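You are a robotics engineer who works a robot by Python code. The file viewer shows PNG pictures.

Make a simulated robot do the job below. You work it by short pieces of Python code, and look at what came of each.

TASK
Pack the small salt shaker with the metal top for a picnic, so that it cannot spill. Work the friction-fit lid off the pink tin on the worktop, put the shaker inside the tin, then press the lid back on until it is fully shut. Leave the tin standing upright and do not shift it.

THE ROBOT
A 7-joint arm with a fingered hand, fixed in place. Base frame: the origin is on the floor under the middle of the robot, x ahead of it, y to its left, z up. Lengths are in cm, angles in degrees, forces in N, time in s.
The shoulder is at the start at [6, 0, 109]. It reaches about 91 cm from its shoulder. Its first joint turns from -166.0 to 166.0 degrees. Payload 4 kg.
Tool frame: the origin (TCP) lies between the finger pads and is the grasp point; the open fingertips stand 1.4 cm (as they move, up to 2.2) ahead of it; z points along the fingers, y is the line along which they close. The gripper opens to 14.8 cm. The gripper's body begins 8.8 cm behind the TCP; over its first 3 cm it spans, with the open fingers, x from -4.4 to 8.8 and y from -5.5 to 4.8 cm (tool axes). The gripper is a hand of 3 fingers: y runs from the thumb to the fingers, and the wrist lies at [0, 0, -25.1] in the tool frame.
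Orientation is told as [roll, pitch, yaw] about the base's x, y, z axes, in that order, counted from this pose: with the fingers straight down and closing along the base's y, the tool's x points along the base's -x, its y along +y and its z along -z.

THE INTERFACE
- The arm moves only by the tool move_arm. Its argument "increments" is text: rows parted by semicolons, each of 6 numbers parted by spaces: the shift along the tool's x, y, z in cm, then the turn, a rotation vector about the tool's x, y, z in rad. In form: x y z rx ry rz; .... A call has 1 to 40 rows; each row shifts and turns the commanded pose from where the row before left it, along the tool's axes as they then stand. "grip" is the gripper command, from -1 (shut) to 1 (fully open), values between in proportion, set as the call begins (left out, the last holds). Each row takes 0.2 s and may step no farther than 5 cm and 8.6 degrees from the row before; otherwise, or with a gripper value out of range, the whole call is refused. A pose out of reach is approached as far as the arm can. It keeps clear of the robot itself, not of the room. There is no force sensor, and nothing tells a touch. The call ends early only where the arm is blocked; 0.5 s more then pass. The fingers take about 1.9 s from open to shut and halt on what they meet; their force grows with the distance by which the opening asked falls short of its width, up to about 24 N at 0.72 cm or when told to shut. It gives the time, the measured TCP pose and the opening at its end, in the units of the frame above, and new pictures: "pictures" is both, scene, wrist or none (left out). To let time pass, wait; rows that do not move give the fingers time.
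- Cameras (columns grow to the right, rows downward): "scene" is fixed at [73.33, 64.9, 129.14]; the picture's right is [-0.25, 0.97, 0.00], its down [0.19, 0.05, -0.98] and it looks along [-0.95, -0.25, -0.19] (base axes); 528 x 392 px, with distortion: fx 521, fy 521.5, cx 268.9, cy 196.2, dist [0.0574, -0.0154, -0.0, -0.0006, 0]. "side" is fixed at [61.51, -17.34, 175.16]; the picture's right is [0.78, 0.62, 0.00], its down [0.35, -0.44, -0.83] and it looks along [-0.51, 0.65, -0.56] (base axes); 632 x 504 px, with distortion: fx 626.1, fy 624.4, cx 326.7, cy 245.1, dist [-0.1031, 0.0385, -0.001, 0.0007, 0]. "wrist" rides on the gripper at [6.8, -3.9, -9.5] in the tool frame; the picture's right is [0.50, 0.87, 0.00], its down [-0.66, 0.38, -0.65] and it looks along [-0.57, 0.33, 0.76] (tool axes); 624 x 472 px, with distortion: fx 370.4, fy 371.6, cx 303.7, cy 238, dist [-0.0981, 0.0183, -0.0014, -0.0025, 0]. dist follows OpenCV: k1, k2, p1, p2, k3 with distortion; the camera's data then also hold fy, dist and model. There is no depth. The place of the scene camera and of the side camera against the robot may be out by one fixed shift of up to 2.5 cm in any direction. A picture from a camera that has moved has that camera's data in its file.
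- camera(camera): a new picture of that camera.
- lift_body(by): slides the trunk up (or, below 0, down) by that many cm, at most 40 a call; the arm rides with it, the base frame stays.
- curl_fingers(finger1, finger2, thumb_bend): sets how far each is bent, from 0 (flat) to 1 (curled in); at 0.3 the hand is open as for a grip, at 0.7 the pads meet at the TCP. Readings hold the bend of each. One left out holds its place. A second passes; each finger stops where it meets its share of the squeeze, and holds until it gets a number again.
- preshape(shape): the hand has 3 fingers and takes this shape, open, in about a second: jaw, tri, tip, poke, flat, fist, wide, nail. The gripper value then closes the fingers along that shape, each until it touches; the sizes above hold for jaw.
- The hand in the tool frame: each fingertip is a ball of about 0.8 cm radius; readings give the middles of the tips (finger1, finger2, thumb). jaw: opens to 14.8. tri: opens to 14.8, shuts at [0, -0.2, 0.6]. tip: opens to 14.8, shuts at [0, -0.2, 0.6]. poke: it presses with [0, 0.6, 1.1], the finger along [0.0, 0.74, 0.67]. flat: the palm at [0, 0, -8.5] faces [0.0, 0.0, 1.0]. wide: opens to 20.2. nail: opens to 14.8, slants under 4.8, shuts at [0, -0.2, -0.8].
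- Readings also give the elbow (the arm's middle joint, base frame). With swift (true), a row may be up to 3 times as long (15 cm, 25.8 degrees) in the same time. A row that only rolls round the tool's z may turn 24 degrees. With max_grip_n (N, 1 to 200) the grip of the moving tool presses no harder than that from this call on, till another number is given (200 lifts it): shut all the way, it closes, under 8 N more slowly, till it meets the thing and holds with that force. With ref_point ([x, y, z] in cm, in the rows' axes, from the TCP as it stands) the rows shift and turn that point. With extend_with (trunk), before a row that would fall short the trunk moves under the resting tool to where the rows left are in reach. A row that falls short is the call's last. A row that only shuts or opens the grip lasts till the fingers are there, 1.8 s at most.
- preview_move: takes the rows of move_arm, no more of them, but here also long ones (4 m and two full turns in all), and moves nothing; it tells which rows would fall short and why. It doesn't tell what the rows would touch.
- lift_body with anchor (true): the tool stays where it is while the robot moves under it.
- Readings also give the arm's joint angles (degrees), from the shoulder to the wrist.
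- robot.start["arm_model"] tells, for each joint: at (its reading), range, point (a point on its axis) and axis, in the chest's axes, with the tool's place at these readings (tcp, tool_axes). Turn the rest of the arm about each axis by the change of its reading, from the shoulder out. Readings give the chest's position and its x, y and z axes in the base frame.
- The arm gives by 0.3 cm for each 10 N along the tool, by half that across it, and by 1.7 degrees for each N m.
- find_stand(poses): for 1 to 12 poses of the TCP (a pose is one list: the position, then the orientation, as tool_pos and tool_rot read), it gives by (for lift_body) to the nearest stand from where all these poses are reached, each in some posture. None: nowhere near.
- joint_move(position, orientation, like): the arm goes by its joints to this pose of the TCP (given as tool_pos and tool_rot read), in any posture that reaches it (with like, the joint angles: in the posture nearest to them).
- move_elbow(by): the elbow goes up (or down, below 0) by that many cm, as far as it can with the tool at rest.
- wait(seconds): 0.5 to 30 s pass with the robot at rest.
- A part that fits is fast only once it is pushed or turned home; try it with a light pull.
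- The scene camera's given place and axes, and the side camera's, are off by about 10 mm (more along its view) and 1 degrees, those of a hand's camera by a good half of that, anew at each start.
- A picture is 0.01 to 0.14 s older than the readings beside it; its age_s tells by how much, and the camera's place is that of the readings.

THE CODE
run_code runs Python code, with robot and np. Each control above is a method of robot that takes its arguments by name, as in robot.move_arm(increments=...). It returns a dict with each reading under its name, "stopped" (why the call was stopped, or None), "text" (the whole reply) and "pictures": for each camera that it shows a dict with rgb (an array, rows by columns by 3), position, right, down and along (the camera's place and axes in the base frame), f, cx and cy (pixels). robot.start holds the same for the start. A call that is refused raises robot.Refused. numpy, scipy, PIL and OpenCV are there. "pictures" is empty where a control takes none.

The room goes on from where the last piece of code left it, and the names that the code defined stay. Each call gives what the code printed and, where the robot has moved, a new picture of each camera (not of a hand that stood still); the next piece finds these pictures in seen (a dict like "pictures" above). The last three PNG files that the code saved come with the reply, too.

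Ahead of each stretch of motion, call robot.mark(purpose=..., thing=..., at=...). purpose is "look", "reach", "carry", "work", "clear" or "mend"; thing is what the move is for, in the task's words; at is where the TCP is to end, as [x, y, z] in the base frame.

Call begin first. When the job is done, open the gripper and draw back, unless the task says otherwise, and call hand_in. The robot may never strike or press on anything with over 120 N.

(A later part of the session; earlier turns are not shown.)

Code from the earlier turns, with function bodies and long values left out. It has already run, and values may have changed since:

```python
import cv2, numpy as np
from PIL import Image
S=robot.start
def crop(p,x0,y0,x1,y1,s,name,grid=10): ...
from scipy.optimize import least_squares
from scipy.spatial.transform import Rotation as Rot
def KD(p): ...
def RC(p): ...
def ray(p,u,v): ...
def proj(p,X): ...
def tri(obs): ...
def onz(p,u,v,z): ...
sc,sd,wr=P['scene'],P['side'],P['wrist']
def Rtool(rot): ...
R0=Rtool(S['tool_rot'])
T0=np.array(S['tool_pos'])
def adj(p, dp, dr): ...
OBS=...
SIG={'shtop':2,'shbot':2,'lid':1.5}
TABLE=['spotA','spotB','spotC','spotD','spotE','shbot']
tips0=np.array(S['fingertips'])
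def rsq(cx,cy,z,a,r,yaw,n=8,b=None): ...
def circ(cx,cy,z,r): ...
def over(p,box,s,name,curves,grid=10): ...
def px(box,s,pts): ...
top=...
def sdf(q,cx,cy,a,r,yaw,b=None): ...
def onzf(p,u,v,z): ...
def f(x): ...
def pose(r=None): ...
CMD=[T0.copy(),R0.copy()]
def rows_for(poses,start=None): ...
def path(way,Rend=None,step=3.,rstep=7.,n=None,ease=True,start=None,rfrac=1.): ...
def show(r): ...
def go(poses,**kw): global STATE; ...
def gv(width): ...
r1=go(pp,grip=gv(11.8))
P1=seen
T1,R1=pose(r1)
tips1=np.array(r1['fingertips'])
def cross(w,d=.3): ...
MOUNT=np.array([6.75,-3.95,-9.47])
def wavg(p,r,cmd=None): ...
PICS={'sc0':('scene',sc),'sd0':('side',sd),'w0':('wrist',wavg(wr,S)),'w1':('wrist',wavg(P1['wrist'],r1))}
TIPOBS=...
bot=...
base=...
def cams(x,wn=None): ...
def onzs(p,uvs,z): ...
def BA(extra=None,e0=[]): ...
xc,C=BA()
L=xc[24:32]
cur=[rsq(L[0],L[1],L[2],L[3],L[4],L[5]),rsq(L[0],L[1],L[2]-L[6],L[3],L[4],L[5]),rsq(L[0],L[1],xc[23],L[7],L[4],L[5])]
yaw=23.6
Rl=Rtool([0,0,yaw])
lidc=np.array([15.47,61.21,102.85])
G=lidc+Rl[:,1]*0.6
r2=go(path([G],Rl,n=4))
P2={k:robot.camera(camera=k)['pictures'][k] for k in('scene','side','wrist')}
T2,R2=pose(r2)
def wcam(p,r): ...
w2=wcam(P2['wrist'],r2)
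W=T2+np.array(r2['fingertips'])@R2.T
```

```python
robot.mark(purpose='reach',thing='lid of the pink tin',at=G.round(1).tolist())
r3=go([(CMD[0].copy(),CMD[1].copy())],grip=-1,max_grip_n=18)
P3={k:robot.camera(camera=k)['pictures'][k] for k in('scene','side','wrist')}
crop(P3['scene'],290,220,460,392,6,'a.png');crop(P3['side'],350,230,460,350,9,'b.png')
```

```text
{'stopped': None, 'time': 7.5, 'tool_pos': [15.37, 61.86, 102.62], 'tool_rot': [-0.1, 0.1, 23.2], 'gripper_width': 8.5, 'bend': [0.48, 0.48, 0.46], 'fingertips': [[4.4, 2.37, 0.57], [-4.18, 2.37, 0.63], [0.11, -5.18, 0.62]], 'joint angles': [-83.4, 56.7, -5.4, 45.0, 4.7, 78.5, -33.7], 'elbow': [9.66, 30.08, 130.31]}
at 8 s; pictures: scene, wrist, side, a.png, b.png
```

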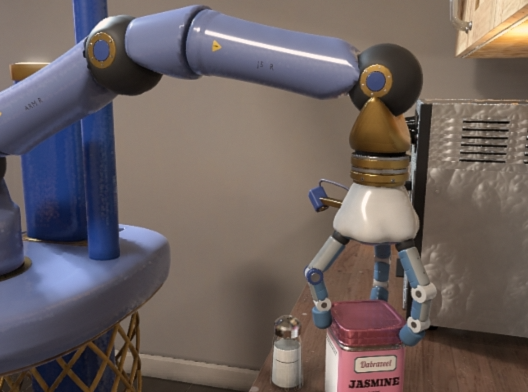

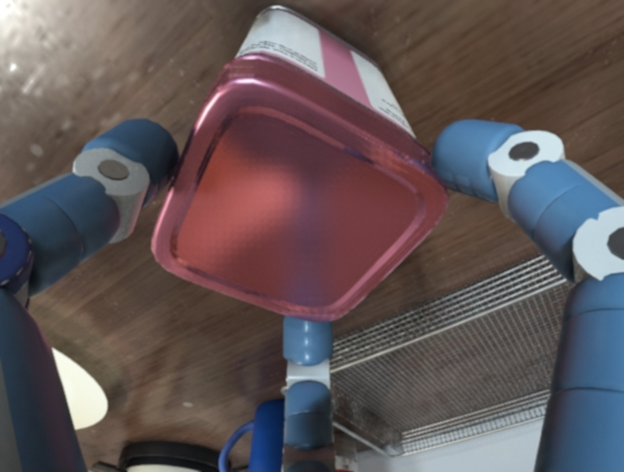

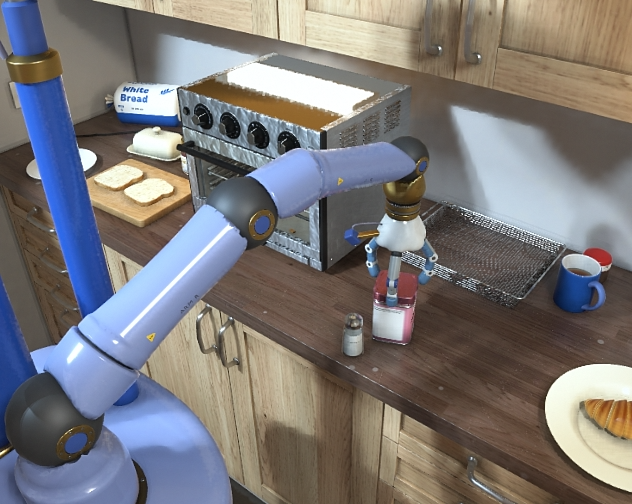

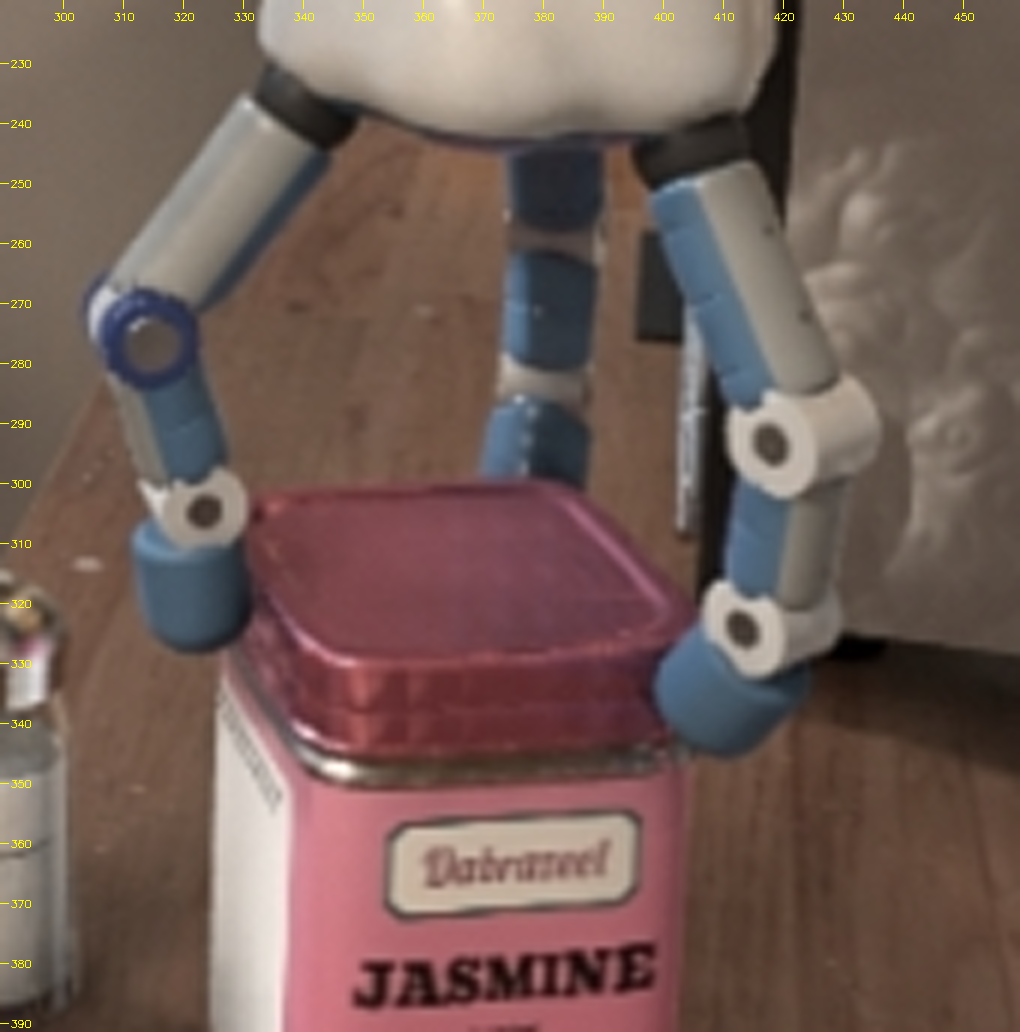

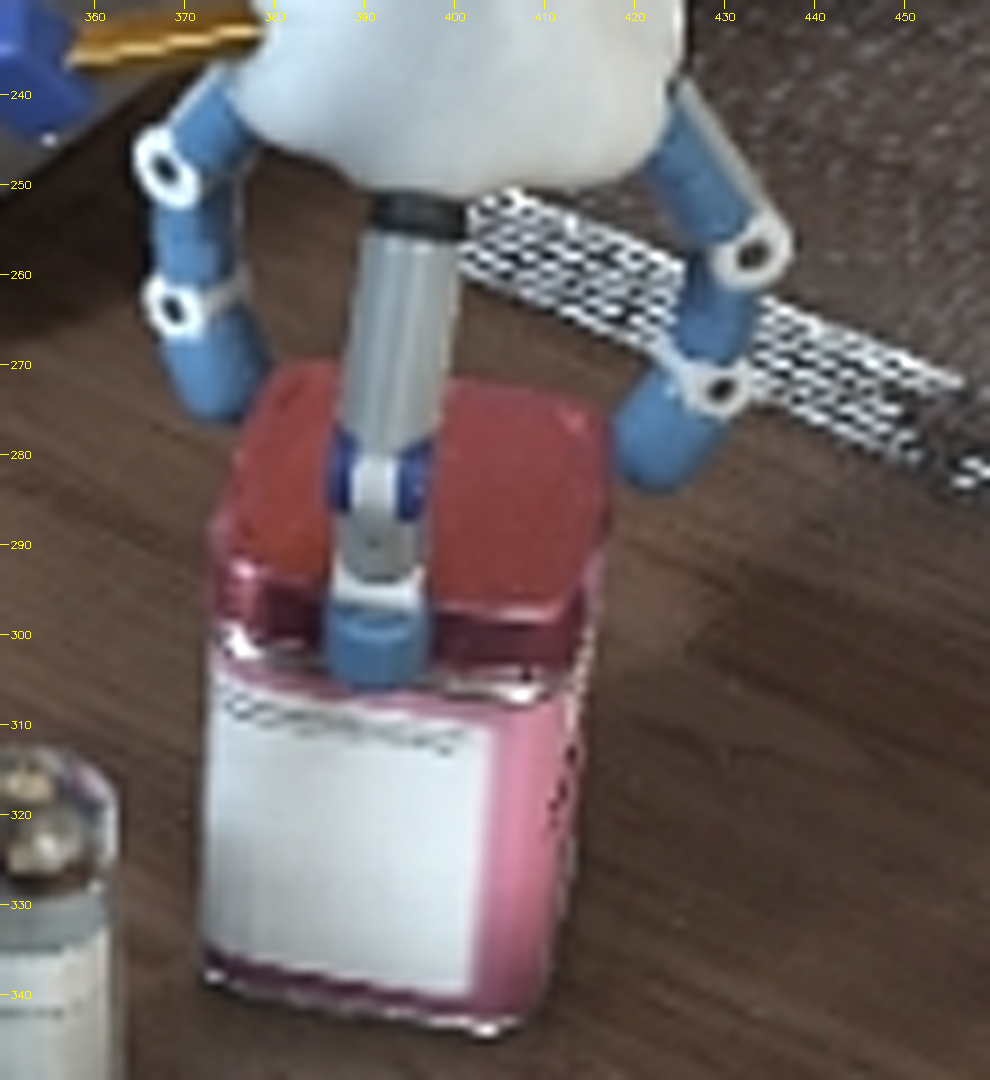

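```python
GL=CMD[0].copy()
def snap(): return {k:robot.camera(camera=k)['pictures'][k] for k in('scene','side','wrist')}
robot.mark(purpose='work',thing='lid of the pink tin',at=(GL+[0,0,.8]).round(1).tolist())
r4=go(path([GL+[0,0,.8]],n=4,ease=False))
P4=snap()
crop(P4['scene'],290,220,460,392,6,'a.png');crop(P4['side'],350,230,460,350,9,'b.png')
```

```text
{'stopped': None, 'time': 8.8, 'tool_pos': [15.38, 61.87, 103.5], 'tool_rot': [0.0, 0.1, 23.2], 'gripper_width': 8.5, 'bend': [0.48, 0.48, 0.46], 'fingertips': [[4.4, 2.37, 0.57], [-4.18, 2.37, 0.63], [0.11, -5.18, 0.62]], 'joint angles': [-83.3, 56.6, -5.3, 43.8, 4.6, 79.9, -33.6], 'elbow': [9.67, 29.66, 130.84]}
at 9 s; pictures: scene, wrist, side, a.png, b.png
```

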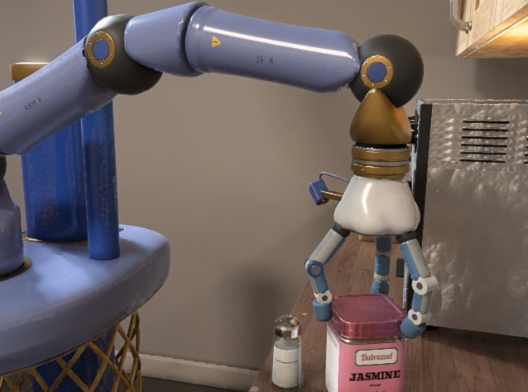

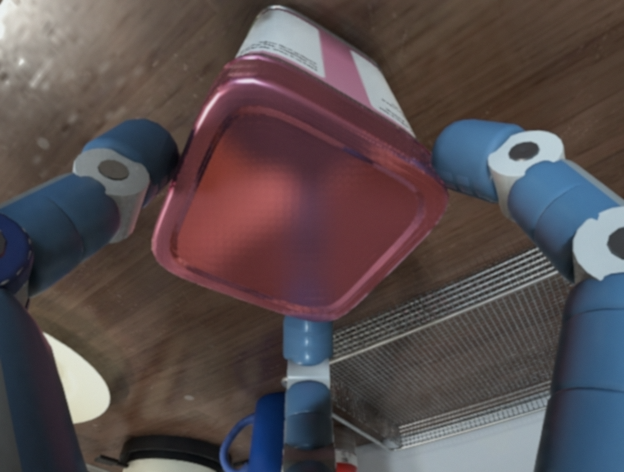

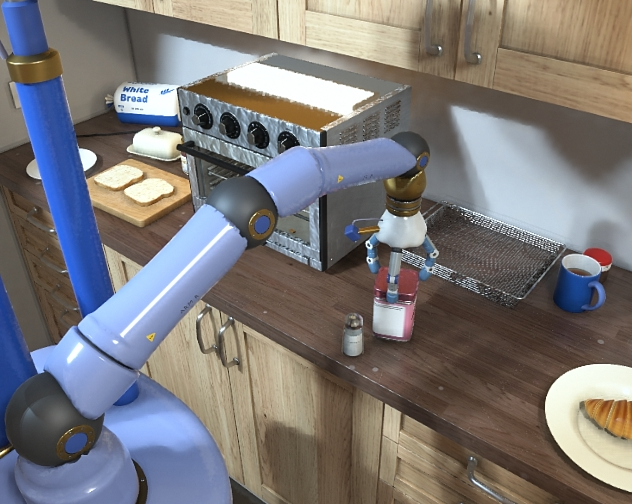

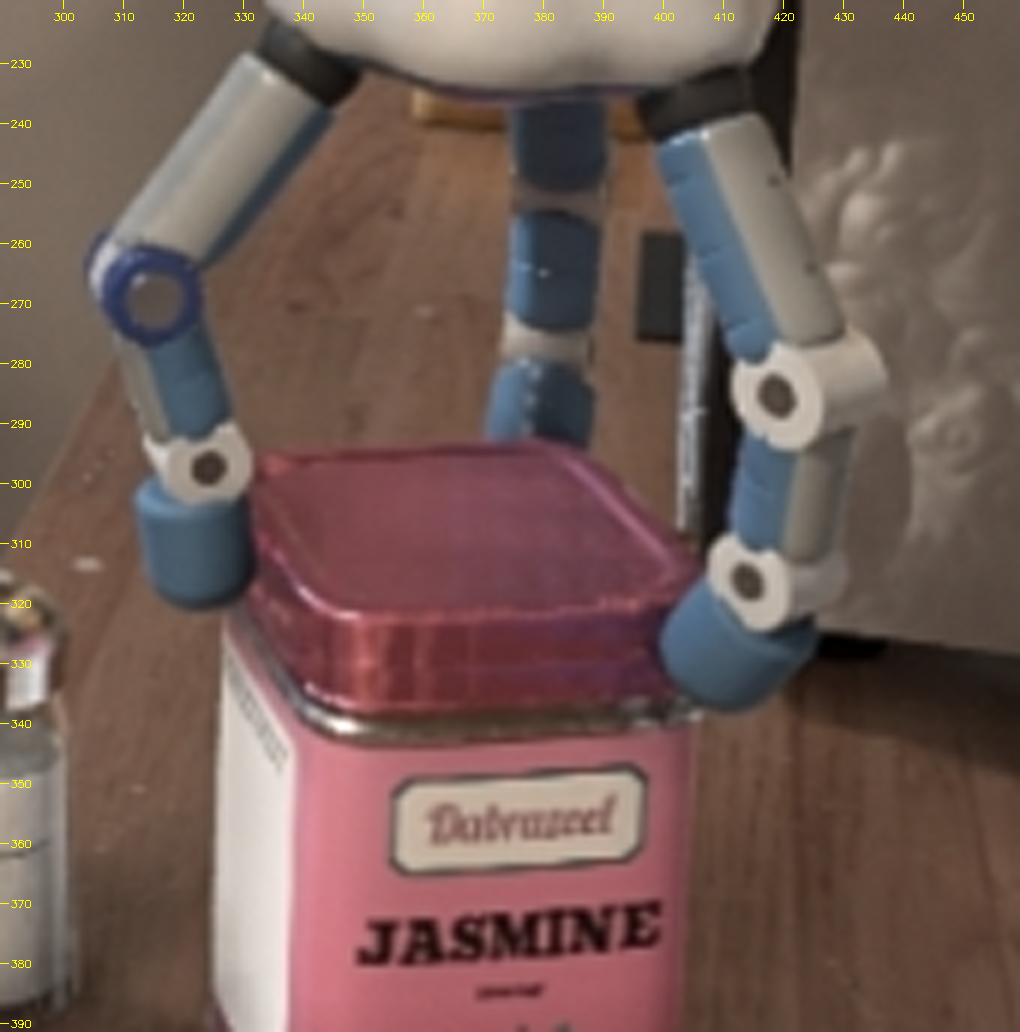

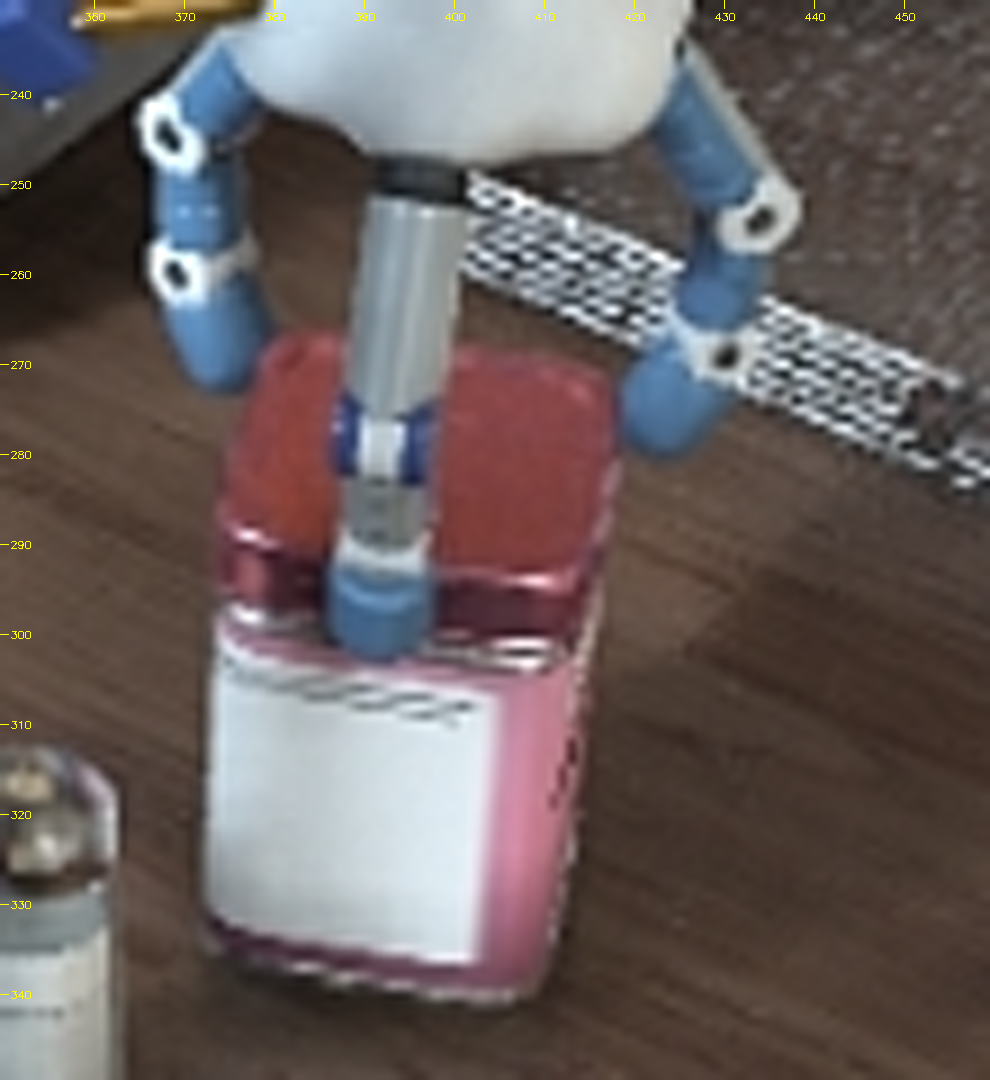

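```python
RL=CMD[1].copy()
def hinge(T,R,pt,axis,deg):
    Rn=R@Rot.from_rotvec(np.radians(deg)*np.array(axis,float)).as_matrix()
    return T+R@np.array(pt)-Rn@np.array(pt),Rn
B=GL-[0,0,.25]
pp=path([B],n=4,ease=False)+[hinge(B,RL,[0,3.1,.6],[1,0,0],d) for d in(1,2,3,4,5)]
robot.mark(purpose='work',thing='lid of the pink tin',at=pp[-1][0].round(1).tolist())
r5=go(pp,grip=-1,max_grip_n=200)
P5=snap()
crop(P5['scene'],290,220,460,392,6,'a.png');crop(P5['side'],350,230,460,350,9,'b.png')
```

```text
{'stopped': None, 'time': 11.1, 'tool_pos': [15.41, 62.15, 102.72], 'tool_rot': [-4.6, -0.1, 23.6], 'gripper_width': 8.32, 'bend': [0.48, 0.48, 0.46], 'fingertips': [[4.3, 2.49, 0.57], [-4.16, 2.49, 0.61], [0.01, -5.1, 0.55]], 'joint angles': [-84.0, 64.0, -6.1, 30.6, 3.0, 89.4, -32.6], 'elbow': [9.66, 31.5, 126.54]}
at 11 s; pictures: scene, wrist, side, a.png, b.png
```

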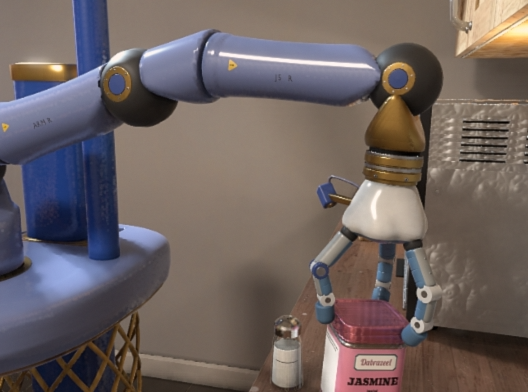

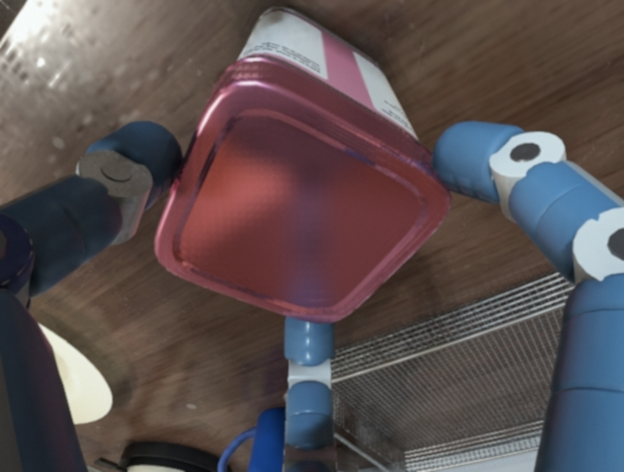

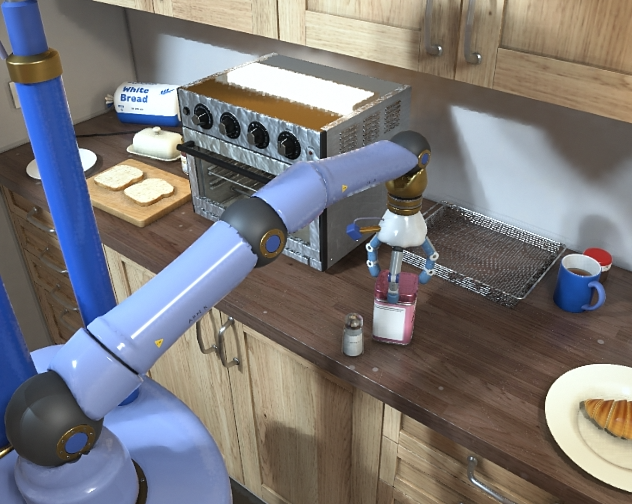

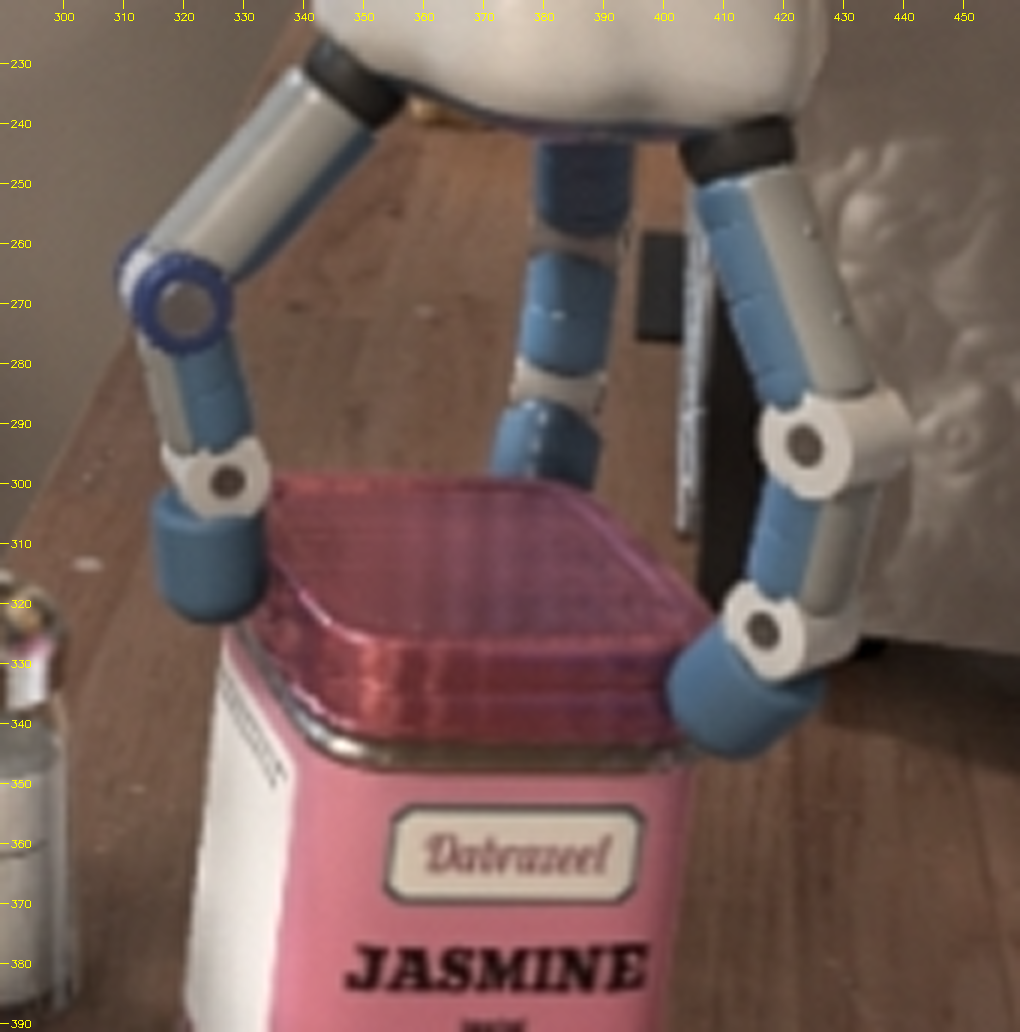

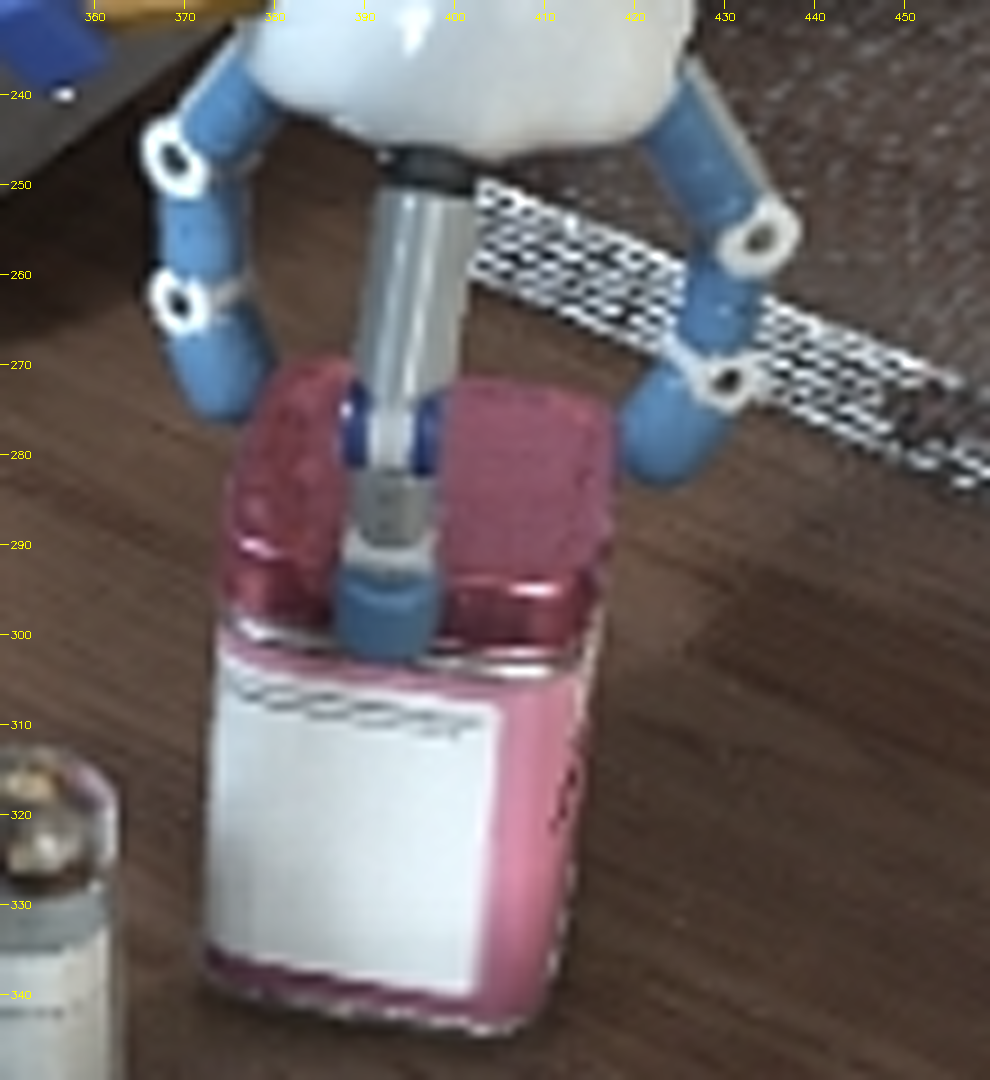

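```python
pp=[hinge(GL-[0,0,z],RL,[0,3.1,.6],[1,0,0],d) for d,z in((3.7,.28),(2.4,.33),(1.2,.45),(0,.6))]
pp+=[hinge(GL-[0,0,.65],RL,[0,-4.3,.6],[1,0,0],d) for d in(-1,-2,-3,-4,-5)]
robot.mark(purpose='work',thing='lid of the pink tin',at=pp[-1][0].round(1).tolist())
r6=go(pp);print(pp[-1][0])
P6=snap()
crop(P6['scene'],290,220,460,392,6,'a.png');crop(P6['side'],350,230,460,350,9,'b.png')
```

```text
{'stopped': None, 'time': 13.3, 'tool_pos': [15.48, 61.57, 102.61], 'tool_rot': [4.0, 0.0, 23.5], 'gripper_width': 8.3, 'bend': [0.48, 0.48, 0.46], 'fingertips': [[4.3, 2.49, 0.57], [-4.16, 2.49, 0.61], [0.01, -5.13, 0.46]], 'joint angles': [-83.7, 52.1, -7.4, 54.2, 8.6, 70.8, -36.8], 'elbow': [9.71, 28.36, 133.04]}
[ 15.25727704  61.69690361 102.37248651]
at 13 s; pictures: scene, wrist, side, a.png, b.png
```

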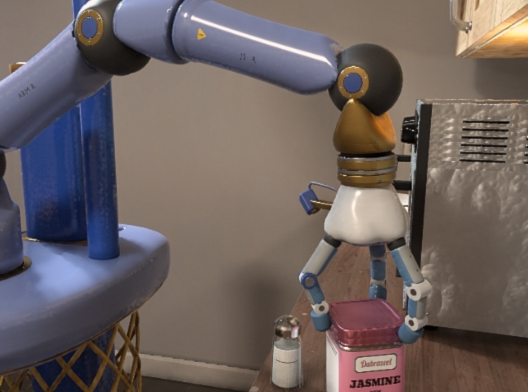

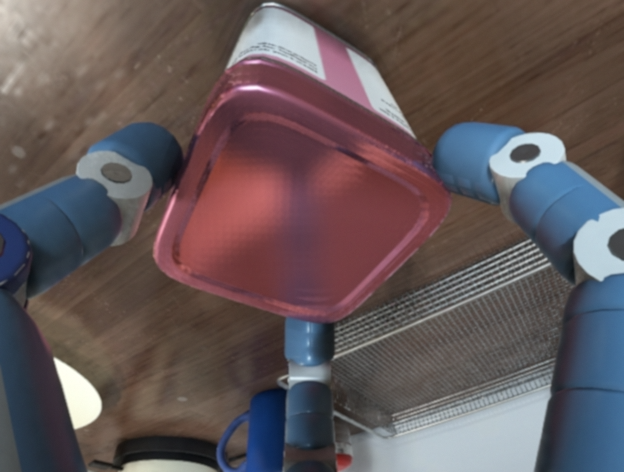

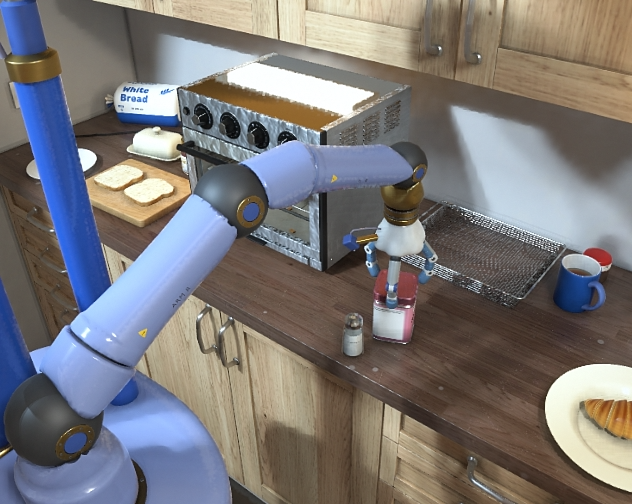

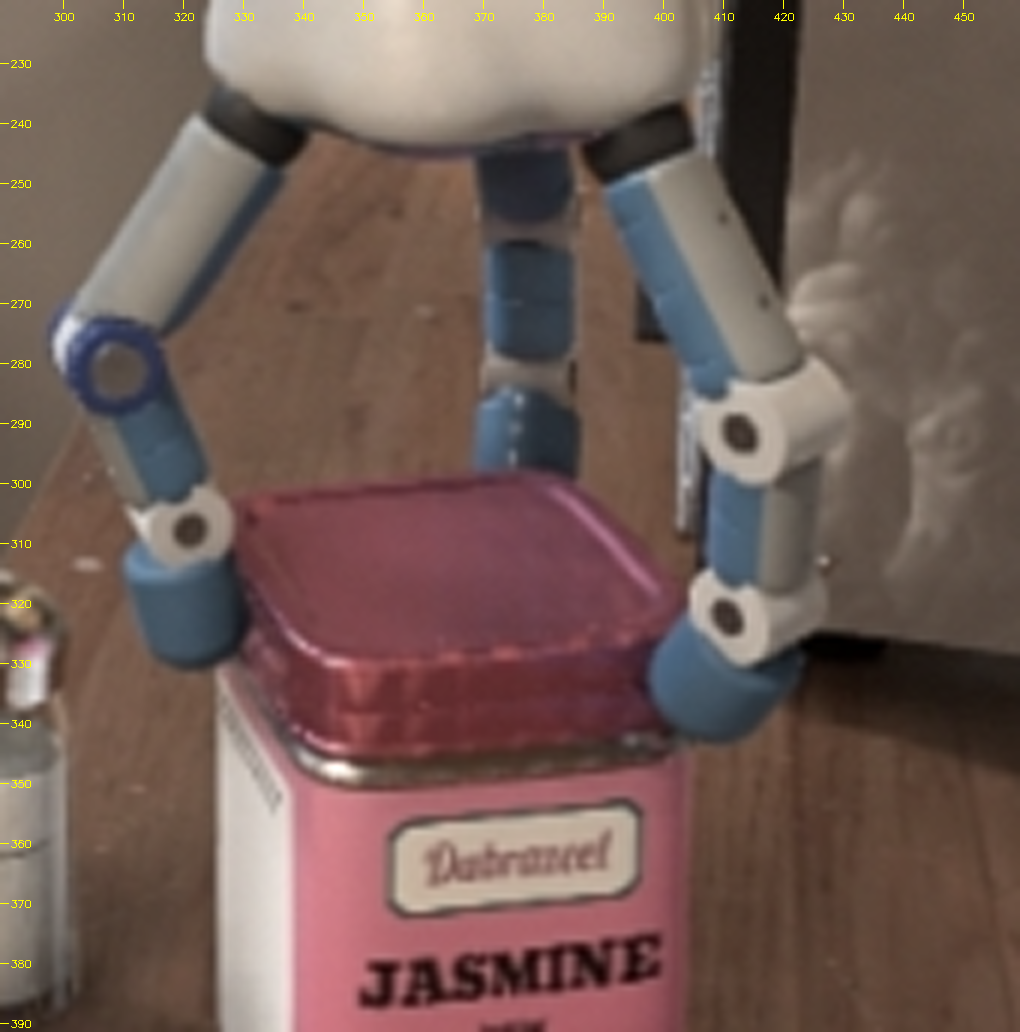

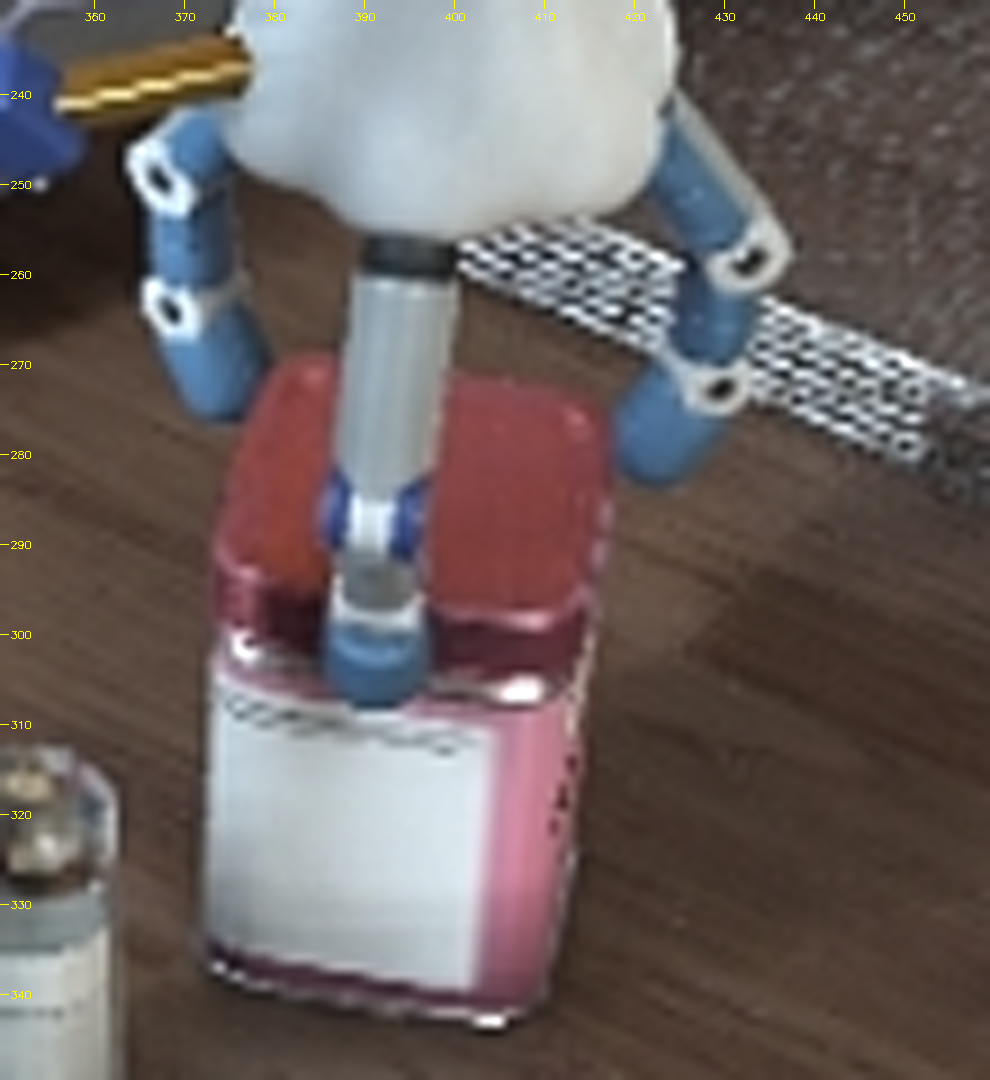

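```python
def multi(ps,box,s,name,cols=2):
    ims=[]
    for p in ps:
        crop(p,*box,s,'/tmp/t.png');ims.append(np.array(Image.open('/tmp/t.png')))
    while len(ims)%cols: ims.append(ims[0]*0)
    Image.fromarray(np.vstack([np.hstack(ims[i:i+cols]) for i in range(0,len(ims),cols)])).save(name)
multi([P3['scene'],P4['scene'],P5['scene'],P6['scene']],(315,290,425,365),7,'a.png')
multi([P3['wrist'],P4['wrist'],P5['wrist'],P6['wrist']],(140,0,480,240),2.4,'b.png')
```

```text
at 13 s; pictures: a.png, t.png, b.png
```

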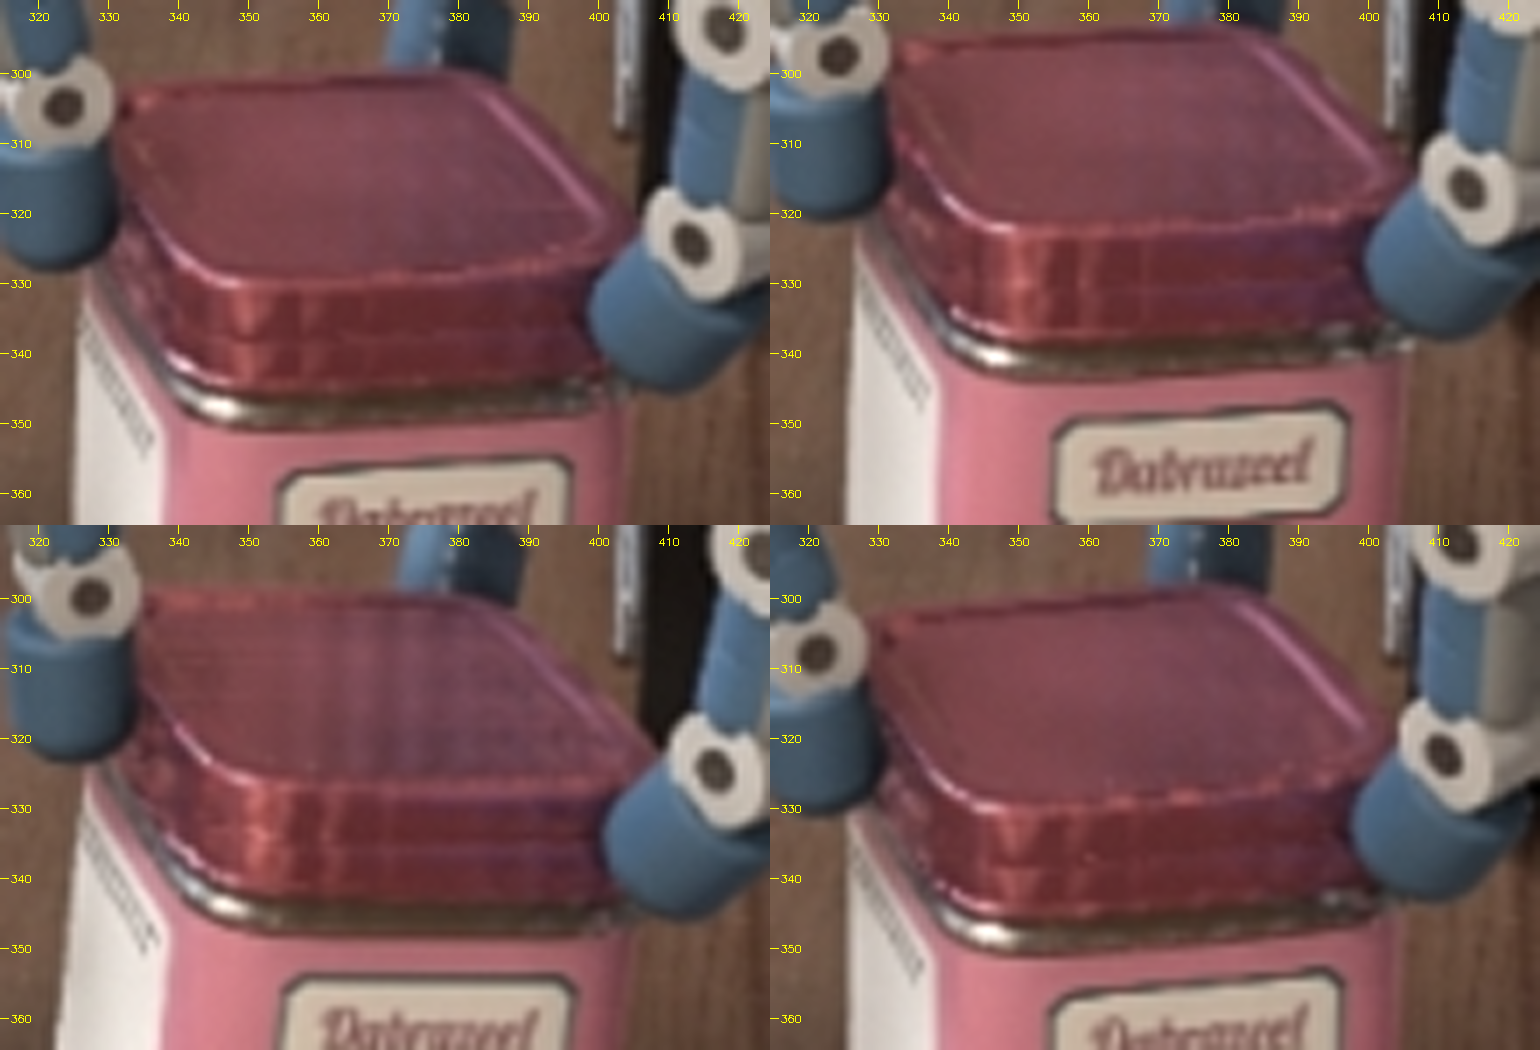

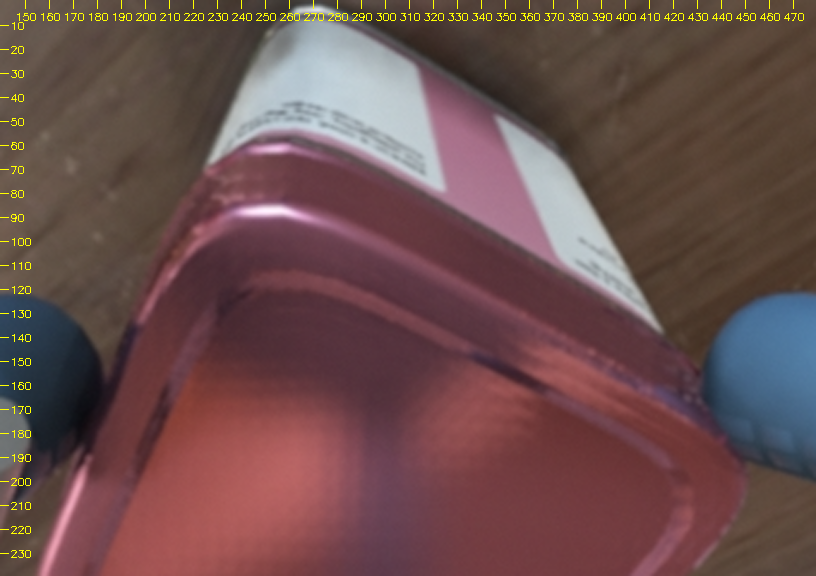

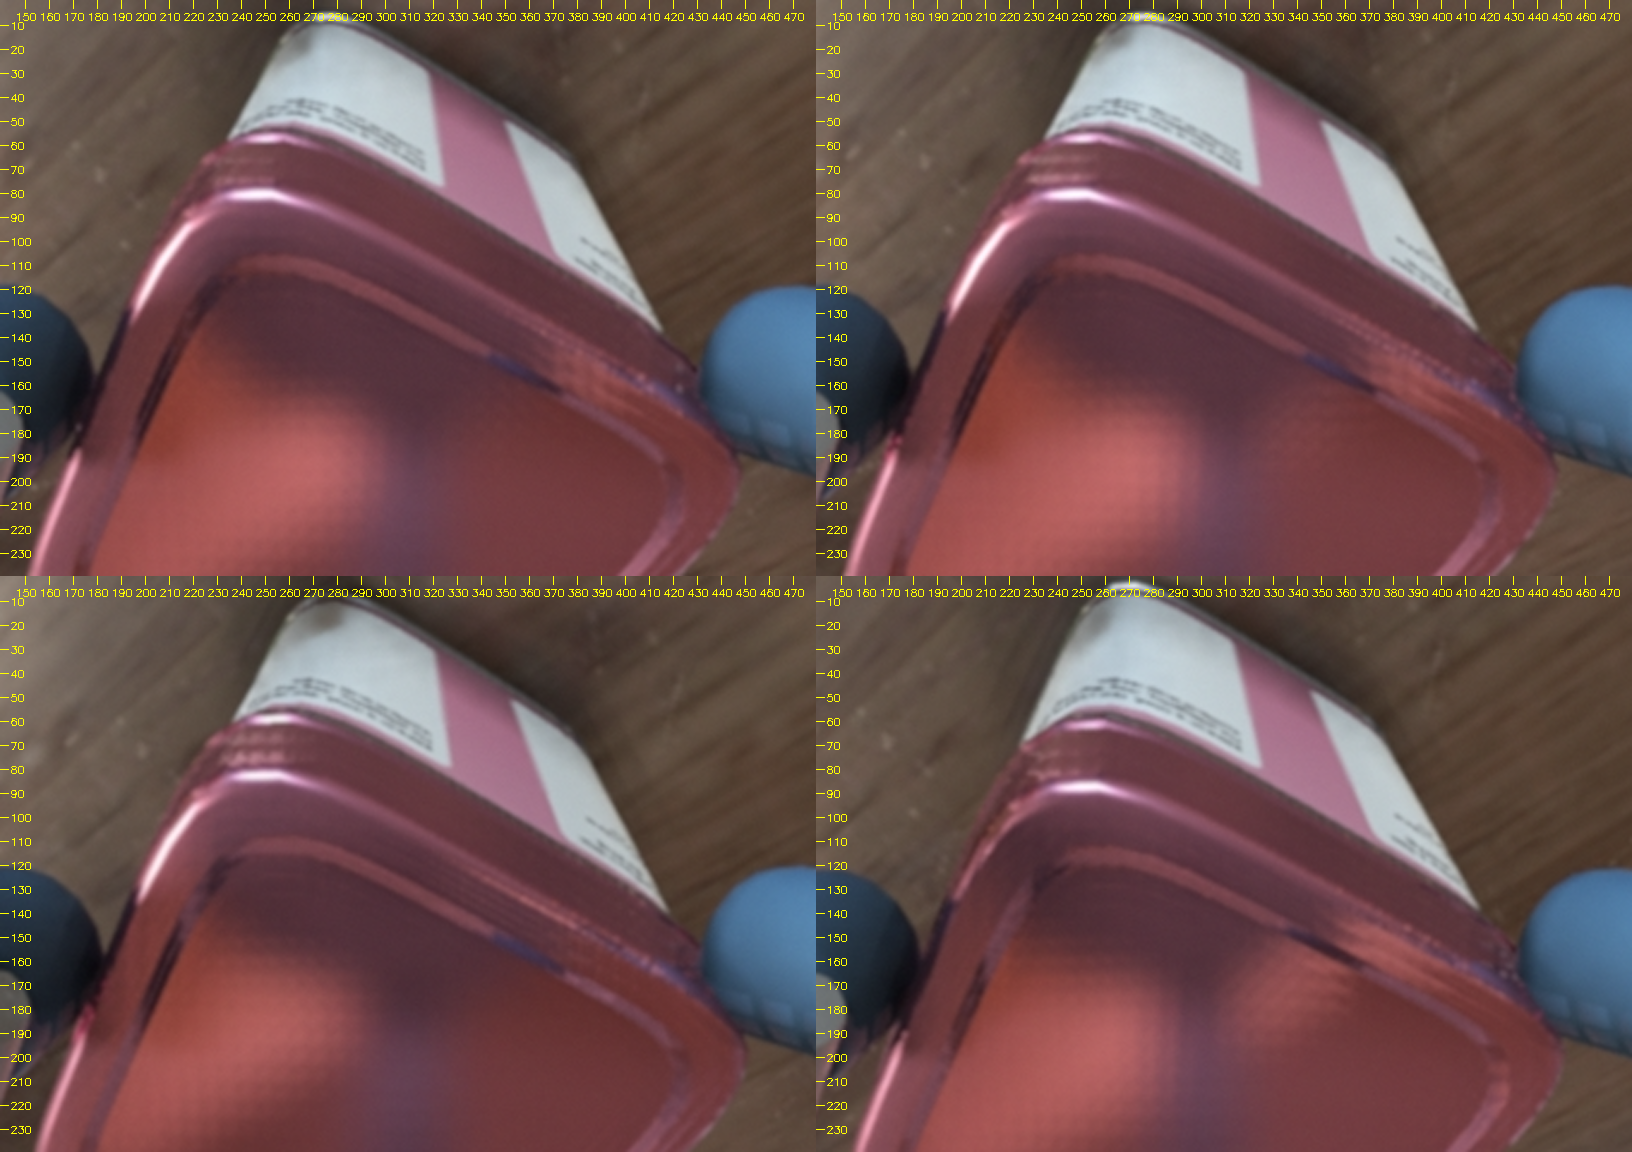

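```python
def lev(zh,zt):
    # heights of the finger-side and thumb-side edges, relative to the first grasp
    d=np.degrees(np.arcsin((zt-zh)/7.4))
    return hinge(GL+[0,0,zh],RL,[0,3.1,.6],[1,0,0],d)
pp=[lev(*a) for a in((-.2,-.6),(-.4,-.55),(-.58,-.5),(-.7,-.38),(-.75,-.24),(-.75,-.1),(-.75,.03),(-.75,.15))]
robot.mark(purpose='work',thing='lid of the pink tin',at=pp[-1][0].round(1).tolist())
r7=go(pp);print(pp[-1][0])
P7=snap()
crop(P7['scene'],290,220,460,392,6,'a.png');crop(P7['side'],350,230,460,350,9,'b.png')
```

```text
{'stopped': None, 'time': 15.3, 'tool_pos': [15.25, 61.99, 102.69], 'tool_rot': [-5.8, -0.2, 23.7], 'gripper_width': 8.24, 'bend': [0.47, 0.48, 0.47], 'fingertips': [[4.25, 2.7, 0.51], [-4.24, 2.72, 0.51], [-0.02, -4.94, 0.52]], 'joint angles': [-84.6, 68.0, -9.2, 23.2, 5.2, 93.9, -32.8], 'elbow': [9.61, 32.22, 124.58]}
[ 15.19136279  61.84777536 102.27257295]
at 15 s; pictures: scene, wrist, side, a.png, b.png
```

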